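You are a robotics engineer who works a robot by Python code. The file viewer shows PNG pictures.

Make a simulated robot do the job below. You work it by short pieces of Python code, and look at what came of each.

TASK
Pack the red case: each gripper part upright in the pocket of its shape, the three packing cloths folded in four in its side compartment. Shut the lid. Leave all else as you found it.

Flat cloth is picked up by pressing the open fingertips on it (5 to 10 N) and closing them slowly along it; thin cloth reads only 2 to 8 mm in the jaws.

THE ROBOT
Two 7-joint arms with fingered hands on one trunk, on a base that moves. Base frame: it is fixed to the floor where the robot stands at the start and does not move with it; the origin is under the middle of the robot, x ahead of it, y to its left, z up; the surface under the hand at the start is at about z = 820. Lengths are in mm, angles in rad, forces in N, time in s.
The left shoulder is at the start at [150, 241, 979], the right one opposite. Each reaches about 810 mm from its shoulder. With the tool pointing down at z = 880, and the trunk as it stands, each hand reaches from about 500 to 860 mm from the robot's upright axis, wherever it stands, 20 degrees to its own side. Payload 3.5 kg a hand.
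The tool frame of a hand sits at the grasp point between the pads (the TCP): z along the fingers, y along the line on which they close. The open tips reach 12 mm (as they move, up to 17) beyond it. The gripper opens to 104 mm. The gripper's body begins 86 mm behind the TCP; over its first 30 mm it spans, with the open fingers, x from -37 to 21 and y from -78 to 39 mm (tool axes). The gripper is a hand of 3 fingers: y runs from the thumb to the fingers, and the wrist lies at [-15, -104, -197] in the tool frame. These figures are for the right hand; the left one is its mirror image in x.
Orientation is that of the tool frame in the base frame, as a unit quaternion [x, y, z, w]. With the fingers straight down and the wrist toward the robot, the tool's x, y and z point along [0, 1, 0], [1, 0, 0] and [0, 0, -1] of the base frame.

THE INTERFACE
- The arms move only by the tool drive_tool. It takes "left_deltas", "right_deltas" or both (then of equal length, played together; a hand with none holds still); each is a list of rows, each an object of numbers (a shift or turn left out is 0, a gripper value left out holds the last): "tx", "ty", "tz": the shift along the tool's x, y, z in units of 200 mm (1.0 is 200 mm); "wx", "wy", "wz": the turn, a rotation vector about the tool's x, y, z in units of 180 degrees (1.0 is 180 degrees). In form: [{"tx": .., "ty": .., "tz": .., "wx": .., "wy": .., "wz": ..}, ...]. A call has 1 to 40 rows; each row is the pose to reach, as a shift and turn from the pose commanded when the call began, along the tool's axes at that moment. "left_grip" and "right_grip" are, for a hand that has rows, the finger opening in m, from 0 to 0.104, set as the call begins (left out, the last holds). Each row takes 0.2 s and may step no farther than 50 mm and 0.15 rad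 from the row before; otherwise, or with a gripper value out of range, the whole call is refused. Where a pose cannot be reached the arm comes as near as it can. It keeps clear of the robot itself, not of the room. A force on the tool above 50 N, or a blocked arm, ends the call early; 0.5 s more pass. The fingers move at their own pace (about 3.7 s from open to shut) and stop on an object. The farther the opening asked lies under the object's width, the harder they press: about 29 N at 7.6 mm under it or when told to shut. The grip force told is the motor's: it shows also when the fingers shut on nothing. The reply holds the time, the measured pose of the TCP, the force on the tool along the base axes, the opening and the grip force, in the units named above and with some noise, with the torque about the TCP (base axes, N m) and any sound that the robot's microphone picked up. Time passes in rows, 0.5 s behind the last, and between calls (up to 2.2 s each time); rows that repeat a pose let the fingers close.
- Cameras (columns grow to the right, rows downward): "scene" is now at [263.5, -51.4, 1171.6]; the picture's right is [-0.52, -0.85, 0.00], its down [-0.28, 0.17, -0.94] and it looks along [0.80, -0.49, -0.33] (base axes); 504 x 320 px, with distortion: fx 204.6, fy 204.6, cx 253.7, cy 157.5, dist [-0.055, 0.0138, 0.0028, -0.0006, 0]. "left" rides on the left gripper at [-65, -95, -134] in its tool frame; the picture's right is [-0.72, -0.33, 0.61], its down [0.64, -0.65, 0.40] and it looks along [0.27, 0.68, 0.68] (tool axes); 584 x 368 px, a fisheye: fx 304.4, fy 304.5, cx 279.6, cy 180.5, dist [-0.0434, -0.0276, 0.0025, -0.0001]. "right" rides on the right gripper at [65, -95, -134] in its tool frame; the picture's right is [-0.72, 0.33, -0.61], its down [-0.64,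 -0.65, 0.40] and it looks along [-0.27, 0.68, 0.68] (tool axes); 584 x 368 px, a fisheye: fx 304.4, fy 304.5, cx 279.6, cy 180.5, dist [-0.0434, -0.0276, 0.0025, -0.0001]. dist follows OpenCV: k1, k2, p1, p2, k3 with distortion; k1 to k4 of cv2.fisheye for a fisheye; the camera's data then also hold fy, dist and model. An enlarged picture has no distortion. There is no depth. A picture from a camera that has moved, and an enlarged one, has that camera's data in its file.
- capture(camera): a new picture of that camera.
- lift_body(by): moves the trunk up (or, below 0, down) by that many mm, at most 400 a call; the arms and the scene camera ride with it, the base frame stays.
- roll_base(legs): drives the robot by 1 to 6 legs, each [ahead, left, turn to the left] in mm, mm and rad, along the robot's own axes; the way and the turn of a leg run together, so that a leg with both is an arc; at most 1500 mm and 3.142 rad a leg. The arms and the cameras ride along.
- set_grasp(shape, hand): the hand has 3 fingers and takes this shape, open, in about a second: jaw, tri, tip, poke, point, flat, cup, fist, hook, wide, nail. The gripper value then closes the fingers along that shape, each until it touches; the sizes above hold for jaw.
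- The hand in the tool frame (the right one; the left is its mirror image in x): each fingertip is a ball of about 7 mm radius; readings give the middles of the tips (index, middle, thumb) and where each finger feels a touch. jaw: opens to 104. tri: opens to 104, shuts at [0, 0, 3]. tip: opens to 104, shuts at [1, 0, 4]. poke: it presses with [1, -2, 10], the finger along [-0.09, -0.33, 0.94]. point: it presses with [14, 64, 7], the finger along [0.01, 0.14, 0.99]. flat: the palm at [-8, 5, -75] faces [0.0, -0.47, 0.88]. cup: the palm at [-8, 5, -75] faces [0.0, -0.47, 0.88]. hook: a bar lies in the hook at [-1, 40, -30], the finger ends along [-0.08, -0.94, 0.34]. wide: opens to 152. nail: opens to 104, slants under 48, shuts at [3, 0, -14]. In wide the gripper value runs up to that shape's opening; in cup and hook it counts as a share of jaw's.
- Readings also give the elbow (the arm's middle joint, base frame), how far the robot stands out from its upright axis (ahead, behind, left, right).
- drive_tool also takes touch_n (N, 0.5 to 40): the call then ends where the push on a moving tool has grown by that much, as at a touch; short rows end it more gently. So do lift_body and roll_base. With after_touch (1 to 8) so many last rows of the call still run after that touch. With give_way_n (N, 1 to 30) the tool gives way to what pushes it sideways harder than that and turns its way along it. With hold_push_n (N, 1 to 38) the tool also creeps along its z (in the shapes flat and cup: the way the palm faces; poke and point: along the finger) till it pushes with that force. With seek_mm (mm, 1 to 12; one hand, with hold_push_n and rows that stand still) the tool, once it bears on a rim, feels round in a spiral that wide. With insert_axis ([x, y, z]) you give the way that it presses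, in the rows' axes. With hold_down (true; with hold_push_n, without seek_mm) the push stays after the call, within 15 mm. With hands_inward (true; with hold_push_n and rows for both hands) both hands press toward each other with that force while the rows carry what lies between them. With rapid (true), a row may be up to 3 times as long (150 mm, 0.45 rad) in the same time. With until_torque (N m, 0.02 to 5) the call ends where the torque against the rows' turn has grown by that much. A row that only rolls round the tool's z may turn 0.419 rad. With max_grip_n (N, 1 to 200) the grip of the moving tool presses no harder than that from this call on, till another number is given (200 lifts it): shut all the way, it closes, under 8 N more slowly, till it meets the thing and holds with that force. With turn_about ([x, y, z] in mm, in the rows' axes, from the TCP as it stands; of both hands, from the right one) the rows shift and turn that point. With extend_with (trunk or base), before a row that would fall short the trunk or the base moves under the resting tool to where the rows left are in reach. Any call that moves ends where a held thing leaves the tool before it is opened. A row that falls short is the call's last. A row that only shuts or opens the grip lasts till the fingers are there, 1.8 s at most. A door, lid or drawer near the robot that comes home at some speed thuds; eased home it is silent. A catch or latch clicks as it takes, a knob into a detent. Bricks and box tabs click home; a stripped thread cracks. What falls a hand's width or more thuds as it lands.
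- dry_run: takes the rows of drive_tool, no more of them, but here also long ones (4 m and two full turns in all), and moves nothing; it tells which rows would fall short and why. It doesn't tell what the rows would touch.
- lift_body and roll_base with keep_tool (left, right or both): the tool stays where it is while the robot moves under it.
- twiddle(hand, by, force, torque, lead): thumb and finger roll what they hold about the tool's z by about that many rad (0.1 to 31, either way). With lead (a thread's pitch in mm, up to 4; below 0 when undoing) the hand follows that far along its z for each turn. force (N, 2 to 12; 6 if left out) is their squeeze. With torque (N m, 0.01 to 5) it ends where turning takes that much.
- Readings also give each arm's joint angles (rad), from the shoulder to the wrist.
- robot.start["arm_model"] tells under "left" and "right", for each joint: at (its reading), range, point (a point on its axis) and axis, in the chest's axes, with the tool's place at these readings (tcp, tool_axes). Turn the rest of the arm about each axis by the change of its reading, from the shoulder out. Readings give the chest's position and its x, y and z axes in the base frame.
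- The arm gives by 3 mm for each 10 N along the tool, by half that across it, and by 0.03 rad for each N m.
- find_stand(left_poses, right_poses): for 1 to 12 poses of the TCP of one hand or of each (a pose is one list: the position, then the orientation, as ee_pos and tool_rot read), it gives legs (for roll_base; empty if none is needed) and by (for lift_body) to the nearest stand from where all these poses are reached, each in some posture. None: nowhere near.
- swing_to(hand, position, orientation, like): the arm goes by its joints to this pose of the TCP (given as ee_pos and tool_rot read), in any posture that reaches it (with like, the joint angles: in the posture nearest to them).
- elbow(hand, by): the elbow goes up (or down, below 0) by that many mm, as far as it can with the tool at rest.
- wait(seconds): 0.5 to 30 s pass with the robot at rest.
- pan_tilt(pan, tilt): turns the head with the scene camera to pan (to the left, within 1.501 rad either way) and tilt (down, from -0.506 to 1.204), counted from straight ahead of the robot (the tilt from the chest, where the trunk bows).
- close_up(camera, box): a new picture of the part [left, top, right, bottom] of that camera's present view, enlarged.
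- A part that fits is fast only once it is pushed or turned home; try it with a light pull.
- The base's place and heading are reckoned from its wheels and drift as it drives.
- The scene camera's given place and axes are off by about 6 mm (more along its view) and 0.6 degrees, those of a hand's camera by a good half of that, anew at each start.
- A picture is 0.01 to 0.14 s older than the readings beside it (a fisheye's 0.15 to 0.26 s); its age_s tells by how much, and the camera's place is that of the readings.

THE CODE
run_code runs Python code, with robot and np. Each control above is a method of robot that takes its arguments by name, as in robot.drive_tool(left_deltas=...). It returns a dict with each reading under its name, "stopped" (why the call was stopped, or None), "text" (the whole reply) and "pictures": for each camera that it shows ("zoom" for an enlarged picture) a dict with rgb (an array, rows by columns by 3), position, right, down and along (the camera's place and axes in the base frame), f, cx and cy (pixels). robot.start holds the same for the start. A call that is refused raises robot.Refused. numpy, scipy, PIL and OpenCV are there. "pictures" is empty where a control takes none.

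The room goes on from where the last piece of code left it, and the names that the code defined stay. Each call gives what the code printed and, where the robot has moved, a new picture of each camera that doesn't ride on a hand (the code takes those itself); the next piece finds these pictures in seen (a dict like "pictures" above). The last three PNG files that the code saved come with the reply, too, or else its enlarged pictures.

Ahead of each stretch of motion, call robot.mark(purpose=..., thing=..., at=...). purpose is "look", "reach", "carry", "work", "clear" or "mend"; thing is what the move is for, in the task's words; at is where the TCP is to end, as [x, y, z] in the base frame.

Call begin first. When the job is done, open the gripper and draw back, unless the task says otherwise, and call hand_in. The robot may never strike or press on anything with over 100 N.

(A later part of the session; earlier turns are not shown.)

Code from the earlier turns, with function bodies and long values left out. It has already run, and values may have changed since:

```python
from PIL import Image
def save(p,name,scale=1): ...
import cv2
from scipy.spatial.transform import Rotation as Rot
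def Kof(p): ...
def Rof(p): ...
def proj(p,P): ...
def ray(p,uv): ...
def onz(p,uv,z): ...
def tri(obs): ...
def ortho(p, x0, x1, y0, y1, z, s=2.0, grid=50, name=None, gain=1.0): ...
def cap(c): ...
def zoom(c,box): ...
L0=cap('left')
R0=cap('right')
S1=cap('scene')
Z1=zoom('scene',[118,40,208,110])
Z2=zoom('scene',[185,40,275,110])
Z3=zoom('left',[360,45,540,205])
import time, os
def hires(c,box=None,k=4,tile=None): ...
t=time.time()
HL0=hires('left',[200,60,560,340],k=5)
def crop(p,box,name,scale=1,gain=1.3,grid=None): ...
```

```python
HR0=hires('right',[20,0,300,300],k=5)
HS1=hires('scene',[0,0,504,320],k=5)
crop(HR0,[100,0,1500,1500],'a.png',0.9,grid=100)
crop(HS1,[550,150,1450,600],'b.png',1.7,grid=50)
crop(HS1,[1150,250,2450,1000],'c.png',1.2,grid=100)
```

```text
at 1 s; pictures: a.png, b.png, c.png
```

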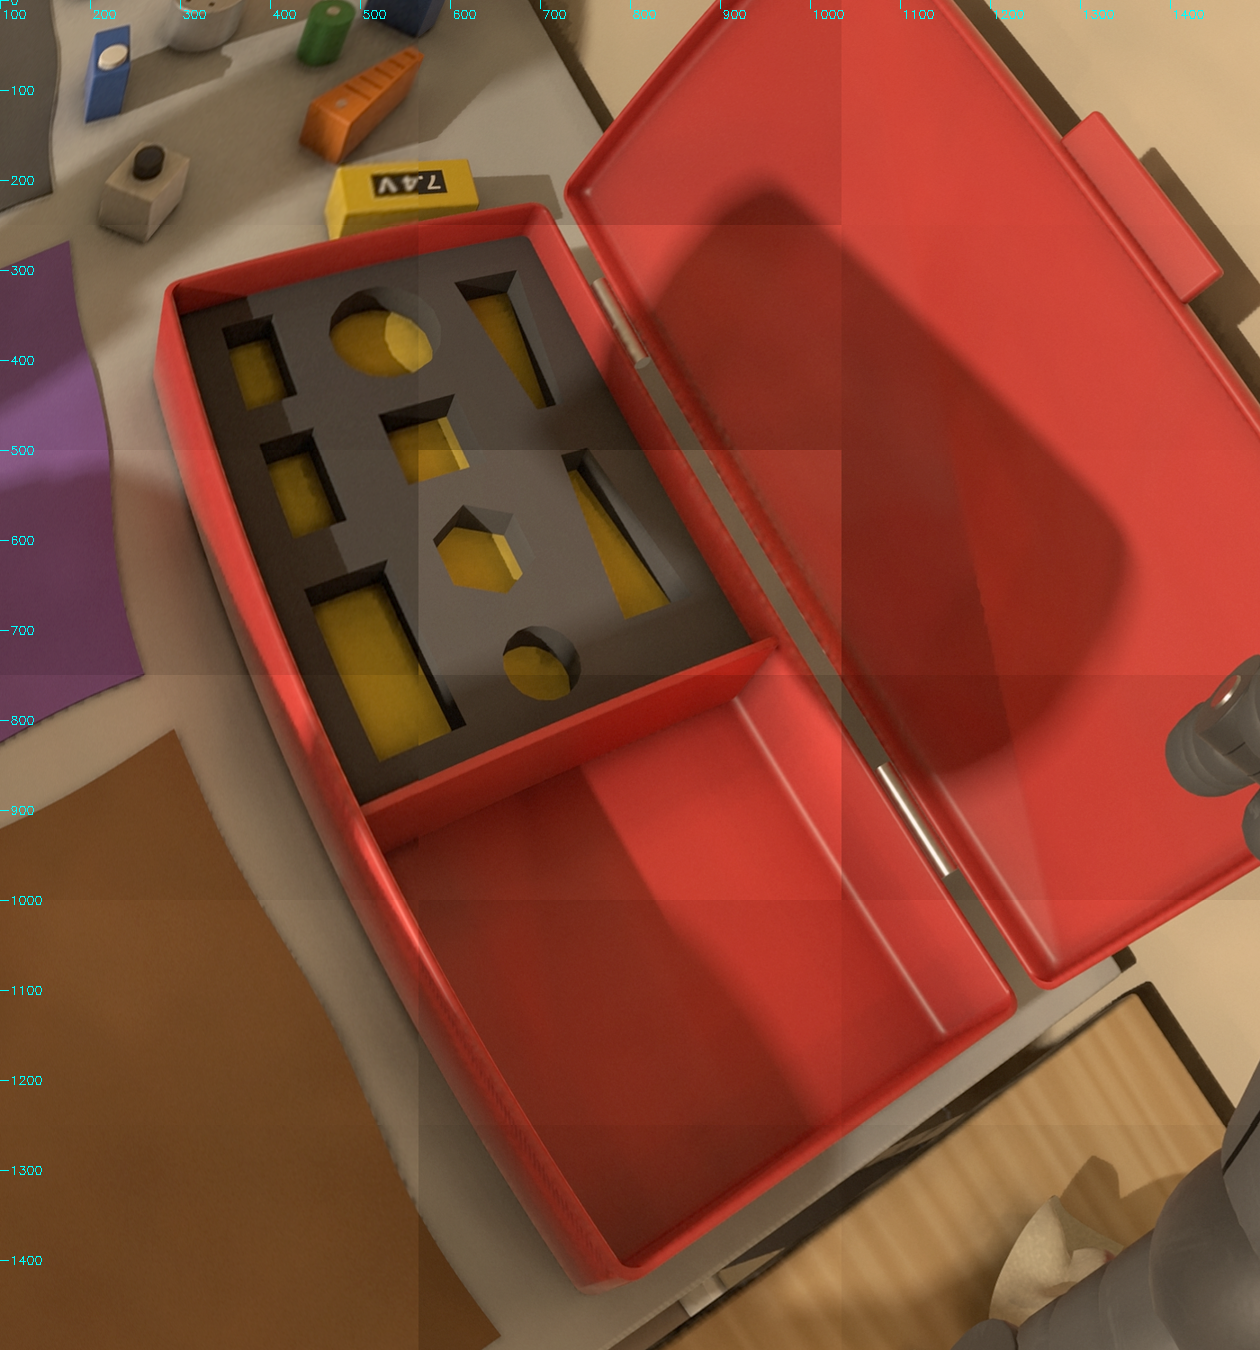

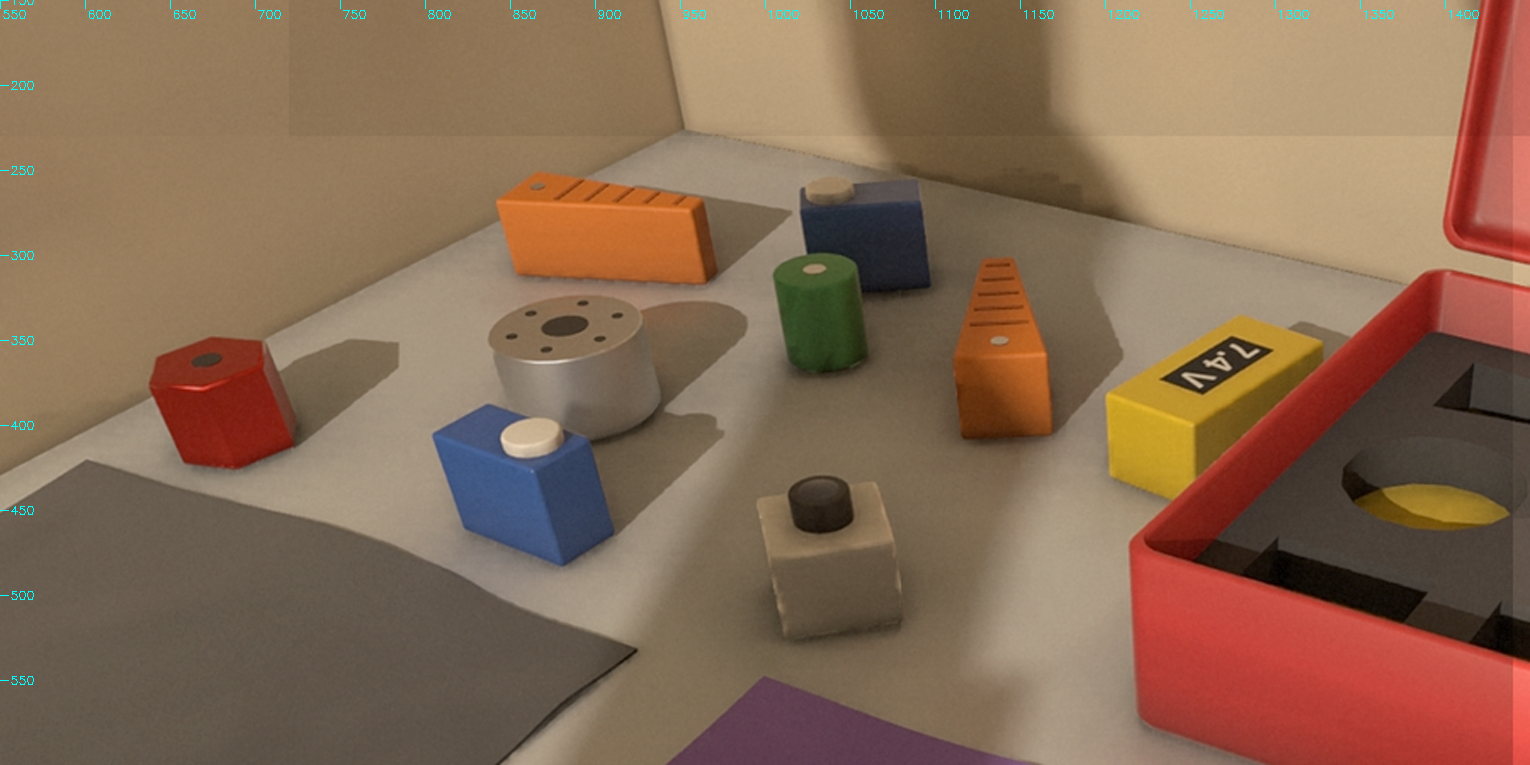

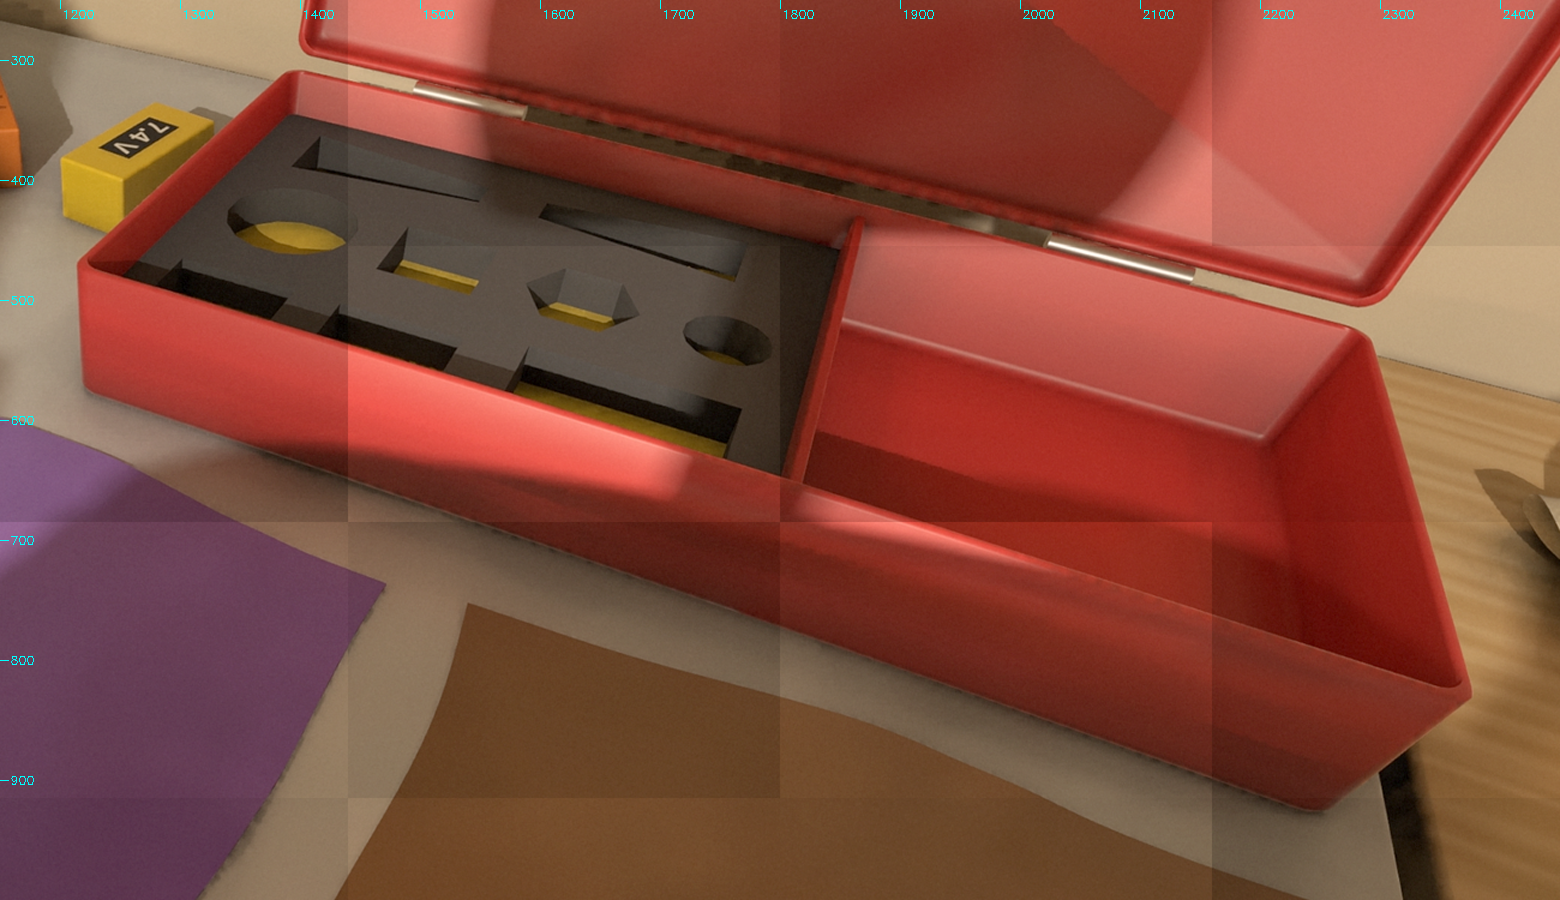

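```python
def D(off,sc,pts): return {k:(np.array(v,float)+.5)/sc-.5+off for k,v in pts.items()}
oL0=D([1000,200],.85,dict(batBL=(1156,398),batBR=(1310,312),batFR=(1355,393),batFL=(1190,470),s1BL=(832,547),s1BR=(948,499),s1FR=(968,557),s1FL=(848,604),
 s2BL=(995,483),s2BR=(1109,429),s2FR=(1132,486),s2FL=(1015,537),sqBL=(947,334),sqBR=(1027,297),sqFR=(1061,369),sqFL=(975,408),
 w1BL=(769,294),w1BR=(946,233),w1FR=(955,253),w1FL=(789,351),w2BL=(997,208),w2BR=(1147,120),w2FR=(1181,172),w2FL=(1010,228),
 puBL=(619,878),puBR=(1234,691),brBL=(1292,653),grBR=(529,920),wdot=(495,528),gdot=(335,572),blhorn=(348,854),fl=(257,744),w2dot=(122,648)))
oR0=D([100,0],.9,dict(batBL=(387,560),batBR=(466,725),batFR=(380,761),batFL=(304,590),s1BL=(272,316),s1BR=(297,394),s1FR=(247,410),s1FL=(222,328),
 s2BL=(313,429),s2BR=(346,520),s2FR=(294,539),s2FL=(260,445),sqBL=(454,394),sqBR=(480,463),sqFR=(408,485),sqFL=(379,415),
 w1BL=(516,270),w1BR=(556,404),w1FR=(538,409),w1FL=(455,283),w2BL=(587,448),w2BR=(685,596),w2FR=(625,618),w2FL=(561,456),
 puBL=(69,241),puBR=(144,674),brBL=(174,730),grBR=(52,193),brBR=(500,1336),wdot=(342,103),gdot=(337,7),blhorn=(112,55)))
oS1=D([550,150],1.7,dict(grBR=(637,650),puBL=(764,676),wdot=(999,341),gdot=(814,268),blhorn=(532,433),fl=(565,325),w2dot=(538,186)))
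oS1.update(D([1150,250],1.2,dict(puBR=(386,584),brBL=(468,603),w1BL=(320,137),w1FL=(292,166),w1FR=(479,201),sqBL=(408,227),sqFL=(377,268),w2BL=(547,204),w2FL=(539,217),w2FR=(736,281),s1BL=(182,259),s1BR=(287,297),s2BL=(339,305),s2BR=(457,347),batBL=(528,347),batBR=(742,408))))
for k in oL0:
    ob=[(p,o[k]) for p,o in ((HL0,oL0),(HR0,oR0),(HS1,oS1)) if k in o]
    X,e=tri(ob); print(k,X.round(1),e)
```

```text
batBL [649.  -90.4 866.1] [1.9, 2.1, 3.6]
batBR [ 623.2 -161.2  866. ] [4.6, 3.4, 4.9]
batFR [ 588.8 -144.9  869.8] [3.0, 3.0]
batFL [616.1 -75.8 870.3] [3.0, 3.0]
s1BL [693.3  38.2 867.1] [2.9, 2.4, 2.6]
s1BR [676.   -4.1 865.2] [4.0, 3.1, 3.4]
s1FR [651.4   4.5 871.4] [2.3, 2.3]
s1FL [668.4  47.3 872.8] [2.2, 2.2]
s2BL [668.8 -22.6 866.1] [2.4, 2.2, 3.0]
s2BR [651.1 -66.3 864.9] [4.4, 3.5, 4.2]
s2FR [628.  -56.3 870. ] [2.7, 2.7]
s2FL [645.3 -12.7 870.4] [2.3, 2.3]
sqBL [729.1 -51.2 867.5] [3.0, 2.7, 3.7]
sqBR [712.8 -83.2 871.9] [3.3, 3.3]
sqFR [681.2 -70.3 870.6] [2.7, 2.7]
sqFL [696.  -37.3 867.1] [3.3, 2.7, 3.6]
w1BL [806.  -14.7 867. ] [2.9, 2.7, 4.0]
w1BR [762.1 -83.1 872.2] [3.0, 3.0]
w1FR [754.9 -81.3 867.1] [3.7, 2.9, 4.4]
w1FL [775.3  -2.6 867.4] [3.0, 2.6, 3.6]
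w2BL [ 757.8 -110.   866.3] [3.7, 3.0, 4.8]
w2BR [ 733.6 -185.   871.3] [3.4, 3.4]
w2FR [ 706.  -176.7  866.7] [4.7, 3.5, 5.7]
w2FL [ 745.  -105.4  866.9] [4.0, 3.1, 4.5]
puBL [660.4 179.9 834.5] [3.6, 2.5, 2.1]
puBR [558.4 -42.2 831.3] [4.5, 3.5, 3.6]
brBL [552.4 -68.7 831.1] [4.4, 3.4, 3.8]
grBR [669.1 220.1 835.2] [3.9, 2.7, 2.2]
wdot [813.6 140.  863.6] [2.4, 2.5, 2.9]
gdot [858.5 214.  866.6] [1.4, 3.1, 2.8]
blhorn [723.  261.9 872.9] [3.1, 2.4, 2.1]
fl [815.4 288.7 860.4] [1.0, 1.0]
w2dot [932.2 344.1 860.8] [0.3, 0.3]
at 1 s; pictures: none, as the robot has not moved
```

```python
robot.mark(purpose='look',thing='packing cloths and the things beside the red case',at=[538,124,1129])
r=robot.pan_tilt(pan=-0.95,tilt=0.85)
HS2=hires('scene',k=3)
crop(HS2,[0,0,1512,960],'a.png',1,grid=100)
ortho(HS2,-300,900,-1100,300,828,s=0.9,name='b.png',gain=1.4,grid=100)
```

```text
at 3 s; pictures: scene, a.png, b.png
```

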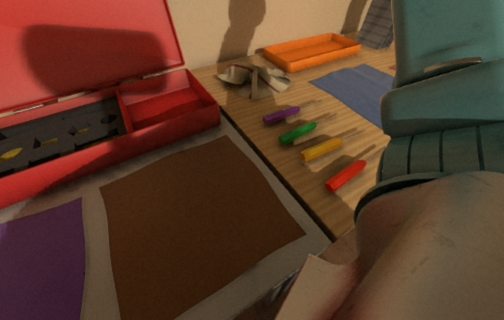

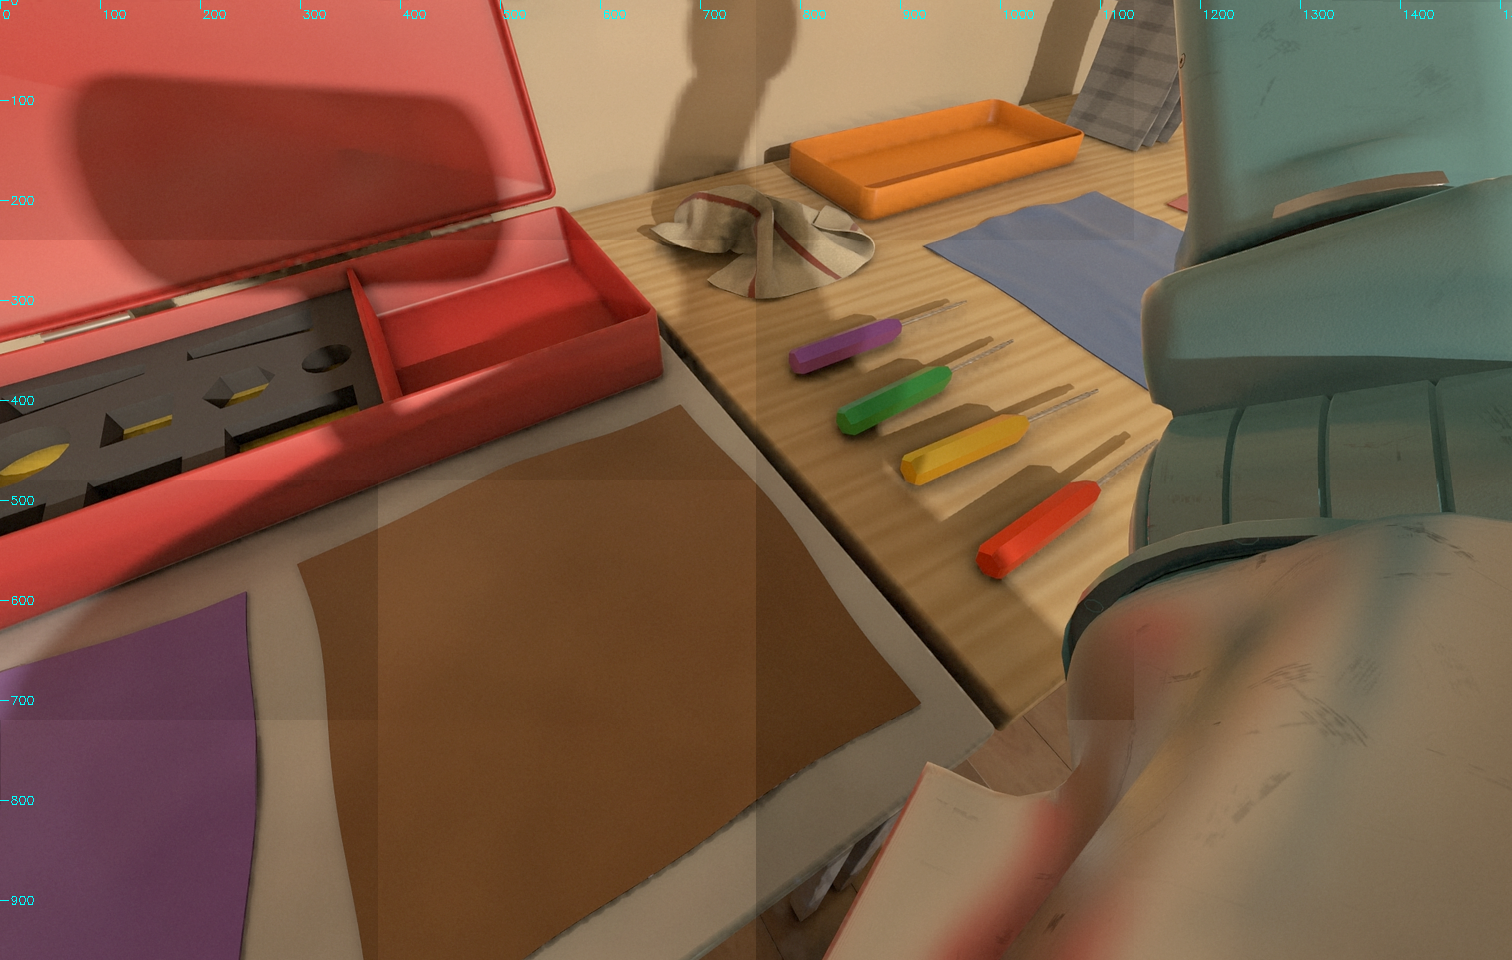

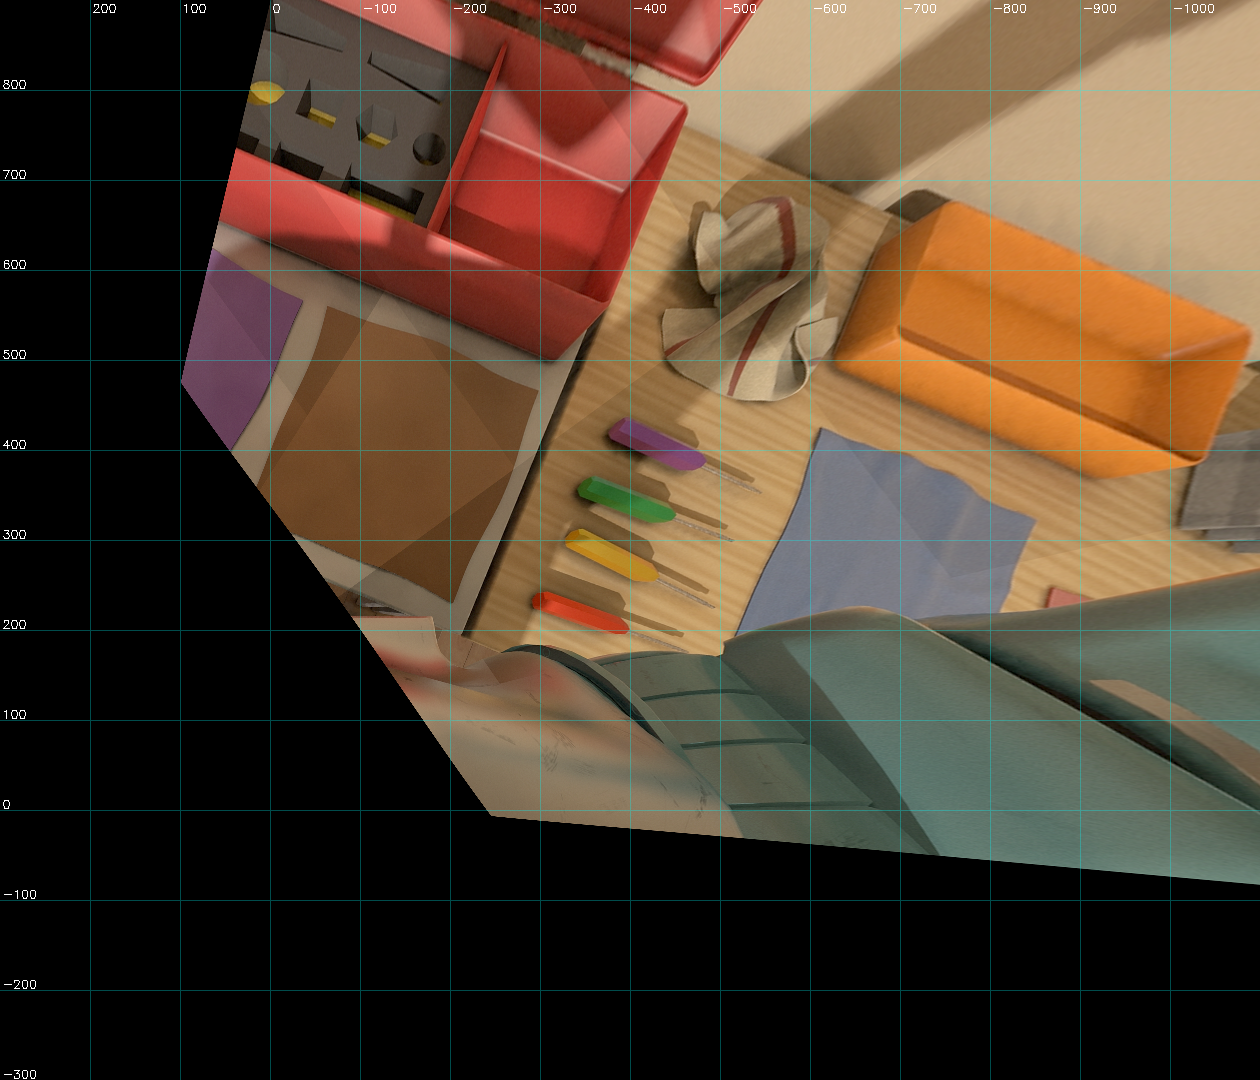

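```python
from scipy.optimize import least_squares
oS2=D([0,0],1,dict(puBR=(246,592),brBL=(298,564),brBR=(681,405),brFR=(920,703),w2BL=(187,353),w2FL=(191,361),w2FR=(318,328),sqBL=(106,414),sqFL=(100,448),s2BL=(87,484),s2BR=(181,457),batBL=(225,429),batBR=(355,386),s1BR=(45,504),w1FR=(143,374)))
def corr(p,c):
    q=dict(p); R=Rof(p)
    q['position']=p['position']+R.T@c[:3]
    R2=Rot.from_rotvec(c[3:6]).as_matrix()@R
    q['right'],q['down'],q['along']=R2
    return q
def BA(views,planes={},prior=dict(scene=(4,.007),left=(2.2,.004),right=(2.2,.004)),sig=0.0012,fixz={}):
    names=sorted({k for _,_,o in views for k in o if sum(k in oo for _,_,oo in views)>=2})
    cams=sorted({c for c,_,_ in views})
    X0=np.array([tri([(p,o[k]) for _,p,o in views if k in o])[0] for k in names])
    idx={k:i for i,k in enumerate(names)}
    pre=[]
    for c,p,o in views:
        ks=[k for k in o if k in idx]
        pre.append((cams.index(c),p,np.array([idx[k] for k in ks]),ray(p,np.array([o[k] for k in ks]))@Rof(p).T,ks))
    pl=[[idx[k] for k in v if k in idx] for v in planes.values()]
    def res(x):
        C=x[:6*len(cams)].reshape(-1,6); X=x[6*len(cams):].reshape(-1,3); out=[]
        for ci,p,ii,v,ks in pre:
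            q=corr(p,C[ci]); w=(X[ii]-q['position'])@Rof(q).T; w/=np.linalg.norm(w,axis=1,keepdims=True)
            out.append(((w-v)/sig).ravel())
        for ci,c in enumerate(cams): out.append(np.r_[C[ci,:3]/prior[c][0],C[ci,3:]/prior[c][1]])
        for ii in pl: out.append((X[ii,2]-X[ii,2].mean())/0.3)
        for k,z in fixz.items(): out.append([(X[idx[k],2]-z)/0.3])
        return np.concatenate(out)
    s=least_squares(res,np.r_[np.zeros(6*len(cams)),X0.ravel()],loss='soft_l1',x_scale=np.r_[np.tile([1,1,1,.002,.002,.002],len(cams)),np.ones(X0.size)])
    C=s.x[:6*len(cams)].reshape(-1,6); X=s.x[6*len(cams):].reshape(-1,3)
    cov=np.linalg.inv(s.jac.T@s.jac); sd=np.sqrt(np.diag(cov))
    print('rms',np.sqrt(np.mean(s.fun**2)))
    for i,c in enumerate(cams): print(c,C[i,:3].round(1),np.degrees(C[i,3:]).round(2),'sd',sd[6*i:6*i+3].round(1),np.degrees(sd[6*i+3:6*i+6]).round(2))
    return dict(zip(cams,C)),dict(zip(names,X))
foamk=[k for k in oL0 if k[-2:] in('BL','BR','FL','FR') and k[:2] not in('pu','br','gr')]
views=[('left',HL0,oL0),('right',HR0,oR0),('scene',HS1,oS1),('scene',HS2,oS2)]
CC,PP=BA(views,dict(foam=foamk,cloth=['puBL','puBR','brBL','grBR','brBR']))
d=PP['batBR']-PP['s1BL']; d2=PP['batFR']-PP['s1FL']; print(np.degrees(np.arctan2(*(PP['s2BR']-PP['s1BL'])[[1,0]])),np.degrees(np.arctan2(*(PP['s2FR']-PP['s1FL'])[[1,0]])))
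TH=np.radians(-22.3)
def RZ(a): return Rot.from_euler('z',a).as_matrix()
for k,v in PP.items(): print(k,v.round(1),(RZ(-TH)@v).round(1))
```

```text
rms 0.7134635324345346
left [-0.1  1.3 -2.8] [ 0.07  0.06 -0.43] sd [1.7 1.8 2.4] [0.18 0.19 0.18]
right [ 0.5 -0.9  0.9] [ 0.18 -0.25  0.07] sd [1.9 1.5 2. ] [0.19 0.2  0.14]
scene [0.1 0.1 8.1] [-0.39  0.11  0.41] sd [1.1 1.8 2.3] [0.15 0.16 0.14]
-113.00585246180351 -112.18801468850863
batBL [651.4 -90.5 864.1] [637.  163.4 864.1]
batBR [ 624.3 -160.8  864. ] [638.7  88.1 864. ]
batFL [617.8 -76.7 864. ] [600.7 163.5 864. ]
batFR [ 589.7 -146.5  864. ] [601.2  88.2 864. ]
blhorn [728.6 265.7 867. ] [573.2 522.3 867. ]
brBL [553.1 -68.3 830.1] [537.7 146.7 830.1]
brBR [ 464.2 -298.6  830.1] [ 542.8 -100.1  830.1]
fl [815.3 290.3 859.9] [644.2 578.  859.9]
gdot [865.  217.1 860.9] [717.9 529.1 860.9]
grBR [673.  222.7 830.1] [538.2 461.4 830.1]
puBL [663.7 181.8 830.1] [545.1 420.  830.1]
puBR [559.2 -41.7 830. ] [533.2 173.6 830. ]
s1BL [695.8  39.  864. ] [629.  300.1 864. ]
s1BR [676.6  -3.3 863.9] [627.3 253.7 863.9]
s1FL [673.   48.6 864. ] [604.2 300.3 864. ]
s1FR [654.6   4.8 864. ] [603.8 252.8 864. ]
s2BL [670.5 -22.2 864. ] [628.7 233.9 864. ]
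s2BR [651.5 -65.3 863.9] [627.6 186.8 863.9]
s2FL [647.8 -12.8 864. ] [604.2 233.9 864. ]
s2FR [629.9 -57.  864. ] [604.4 186.3 864. ]
sqBL [732.1 -50.7 864.1] [696.6 230.9 864.1]
sqBR [716.9 -84.6 864.1] [695.3 193.8 864.1]
sqFL [698.4 -36.9 864.1] [660.2 230.9 864.1]
sqFR [684.1 -71.4 864. ] [660.  193.5 864. ]
w1BL [809.1 -14.2 864. ] [754.  293.9 864. ]
w1BR [767.2 -84.7 864.1] [742.  212.8 864.1]
w1FL [778.6  -2.  864. ] [721.2 293.6 864. ]
w1FR [757.8 -80.9 864.1] [731.8 212.7 864.1]
w2BL [ 759.8 -109.5  864. ] [744.5 187.  864. ]
w2BR [ 737.  -187.9  864.1] [753.2 105.8 864.1]
w2FL [ 747.6 -105.4  864. ] [731.7 186.1 864. ]
w2FR [ 708.1 -177.   864. ] [722.3 104.9 864. ]
w2dot [933.5 346.7 860. ] [732.1 674.9 860. ]
wdot [819.  142.1 858.7] [703.9 442.2 858.7]
at 3 s; pictures: none, as the robot has not moved
```

```python
TH=np.radians(-22.5)
class Frame: pass
TF=Frame(); TF.th=TH; TF.t=np.zeros(3)   # table frame -> base frame
def T2B(P): return np.asarray(P,float)@RZ(TF.th).T+TF.t
def B2T(P): return (np.asarray(P,float)-TF.t)@RZ(TF.th)
def toT(p,c=None):
    q=corr(p,CC[c]) if c else dict(p)
    q['position']=B2T(q['position'])
    for k in('right','down','along'): q[k]=np.asarray(q[k])@RZ(TF.th)
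    return q
TL0=toT(HL0,'left');TR0=toT(HR0,'right');TS1=toT(HS1,'scene');TS2=toT(HS2,'scene')
ortho(TL0,560,800,50,350,864,s=5,grid=20,name='a.png',gain=1.5)
ortho(TL0,520,830,340,740,860,s=3.8,grid=20,name='b.png',gain=1.5)
ortho(TS1,520,830,340,740,860,s=3.8,grid=20,name='c.png',gain=1.5)
```

```text
at 3 s; pictures: a.png, b.png, c.png
```

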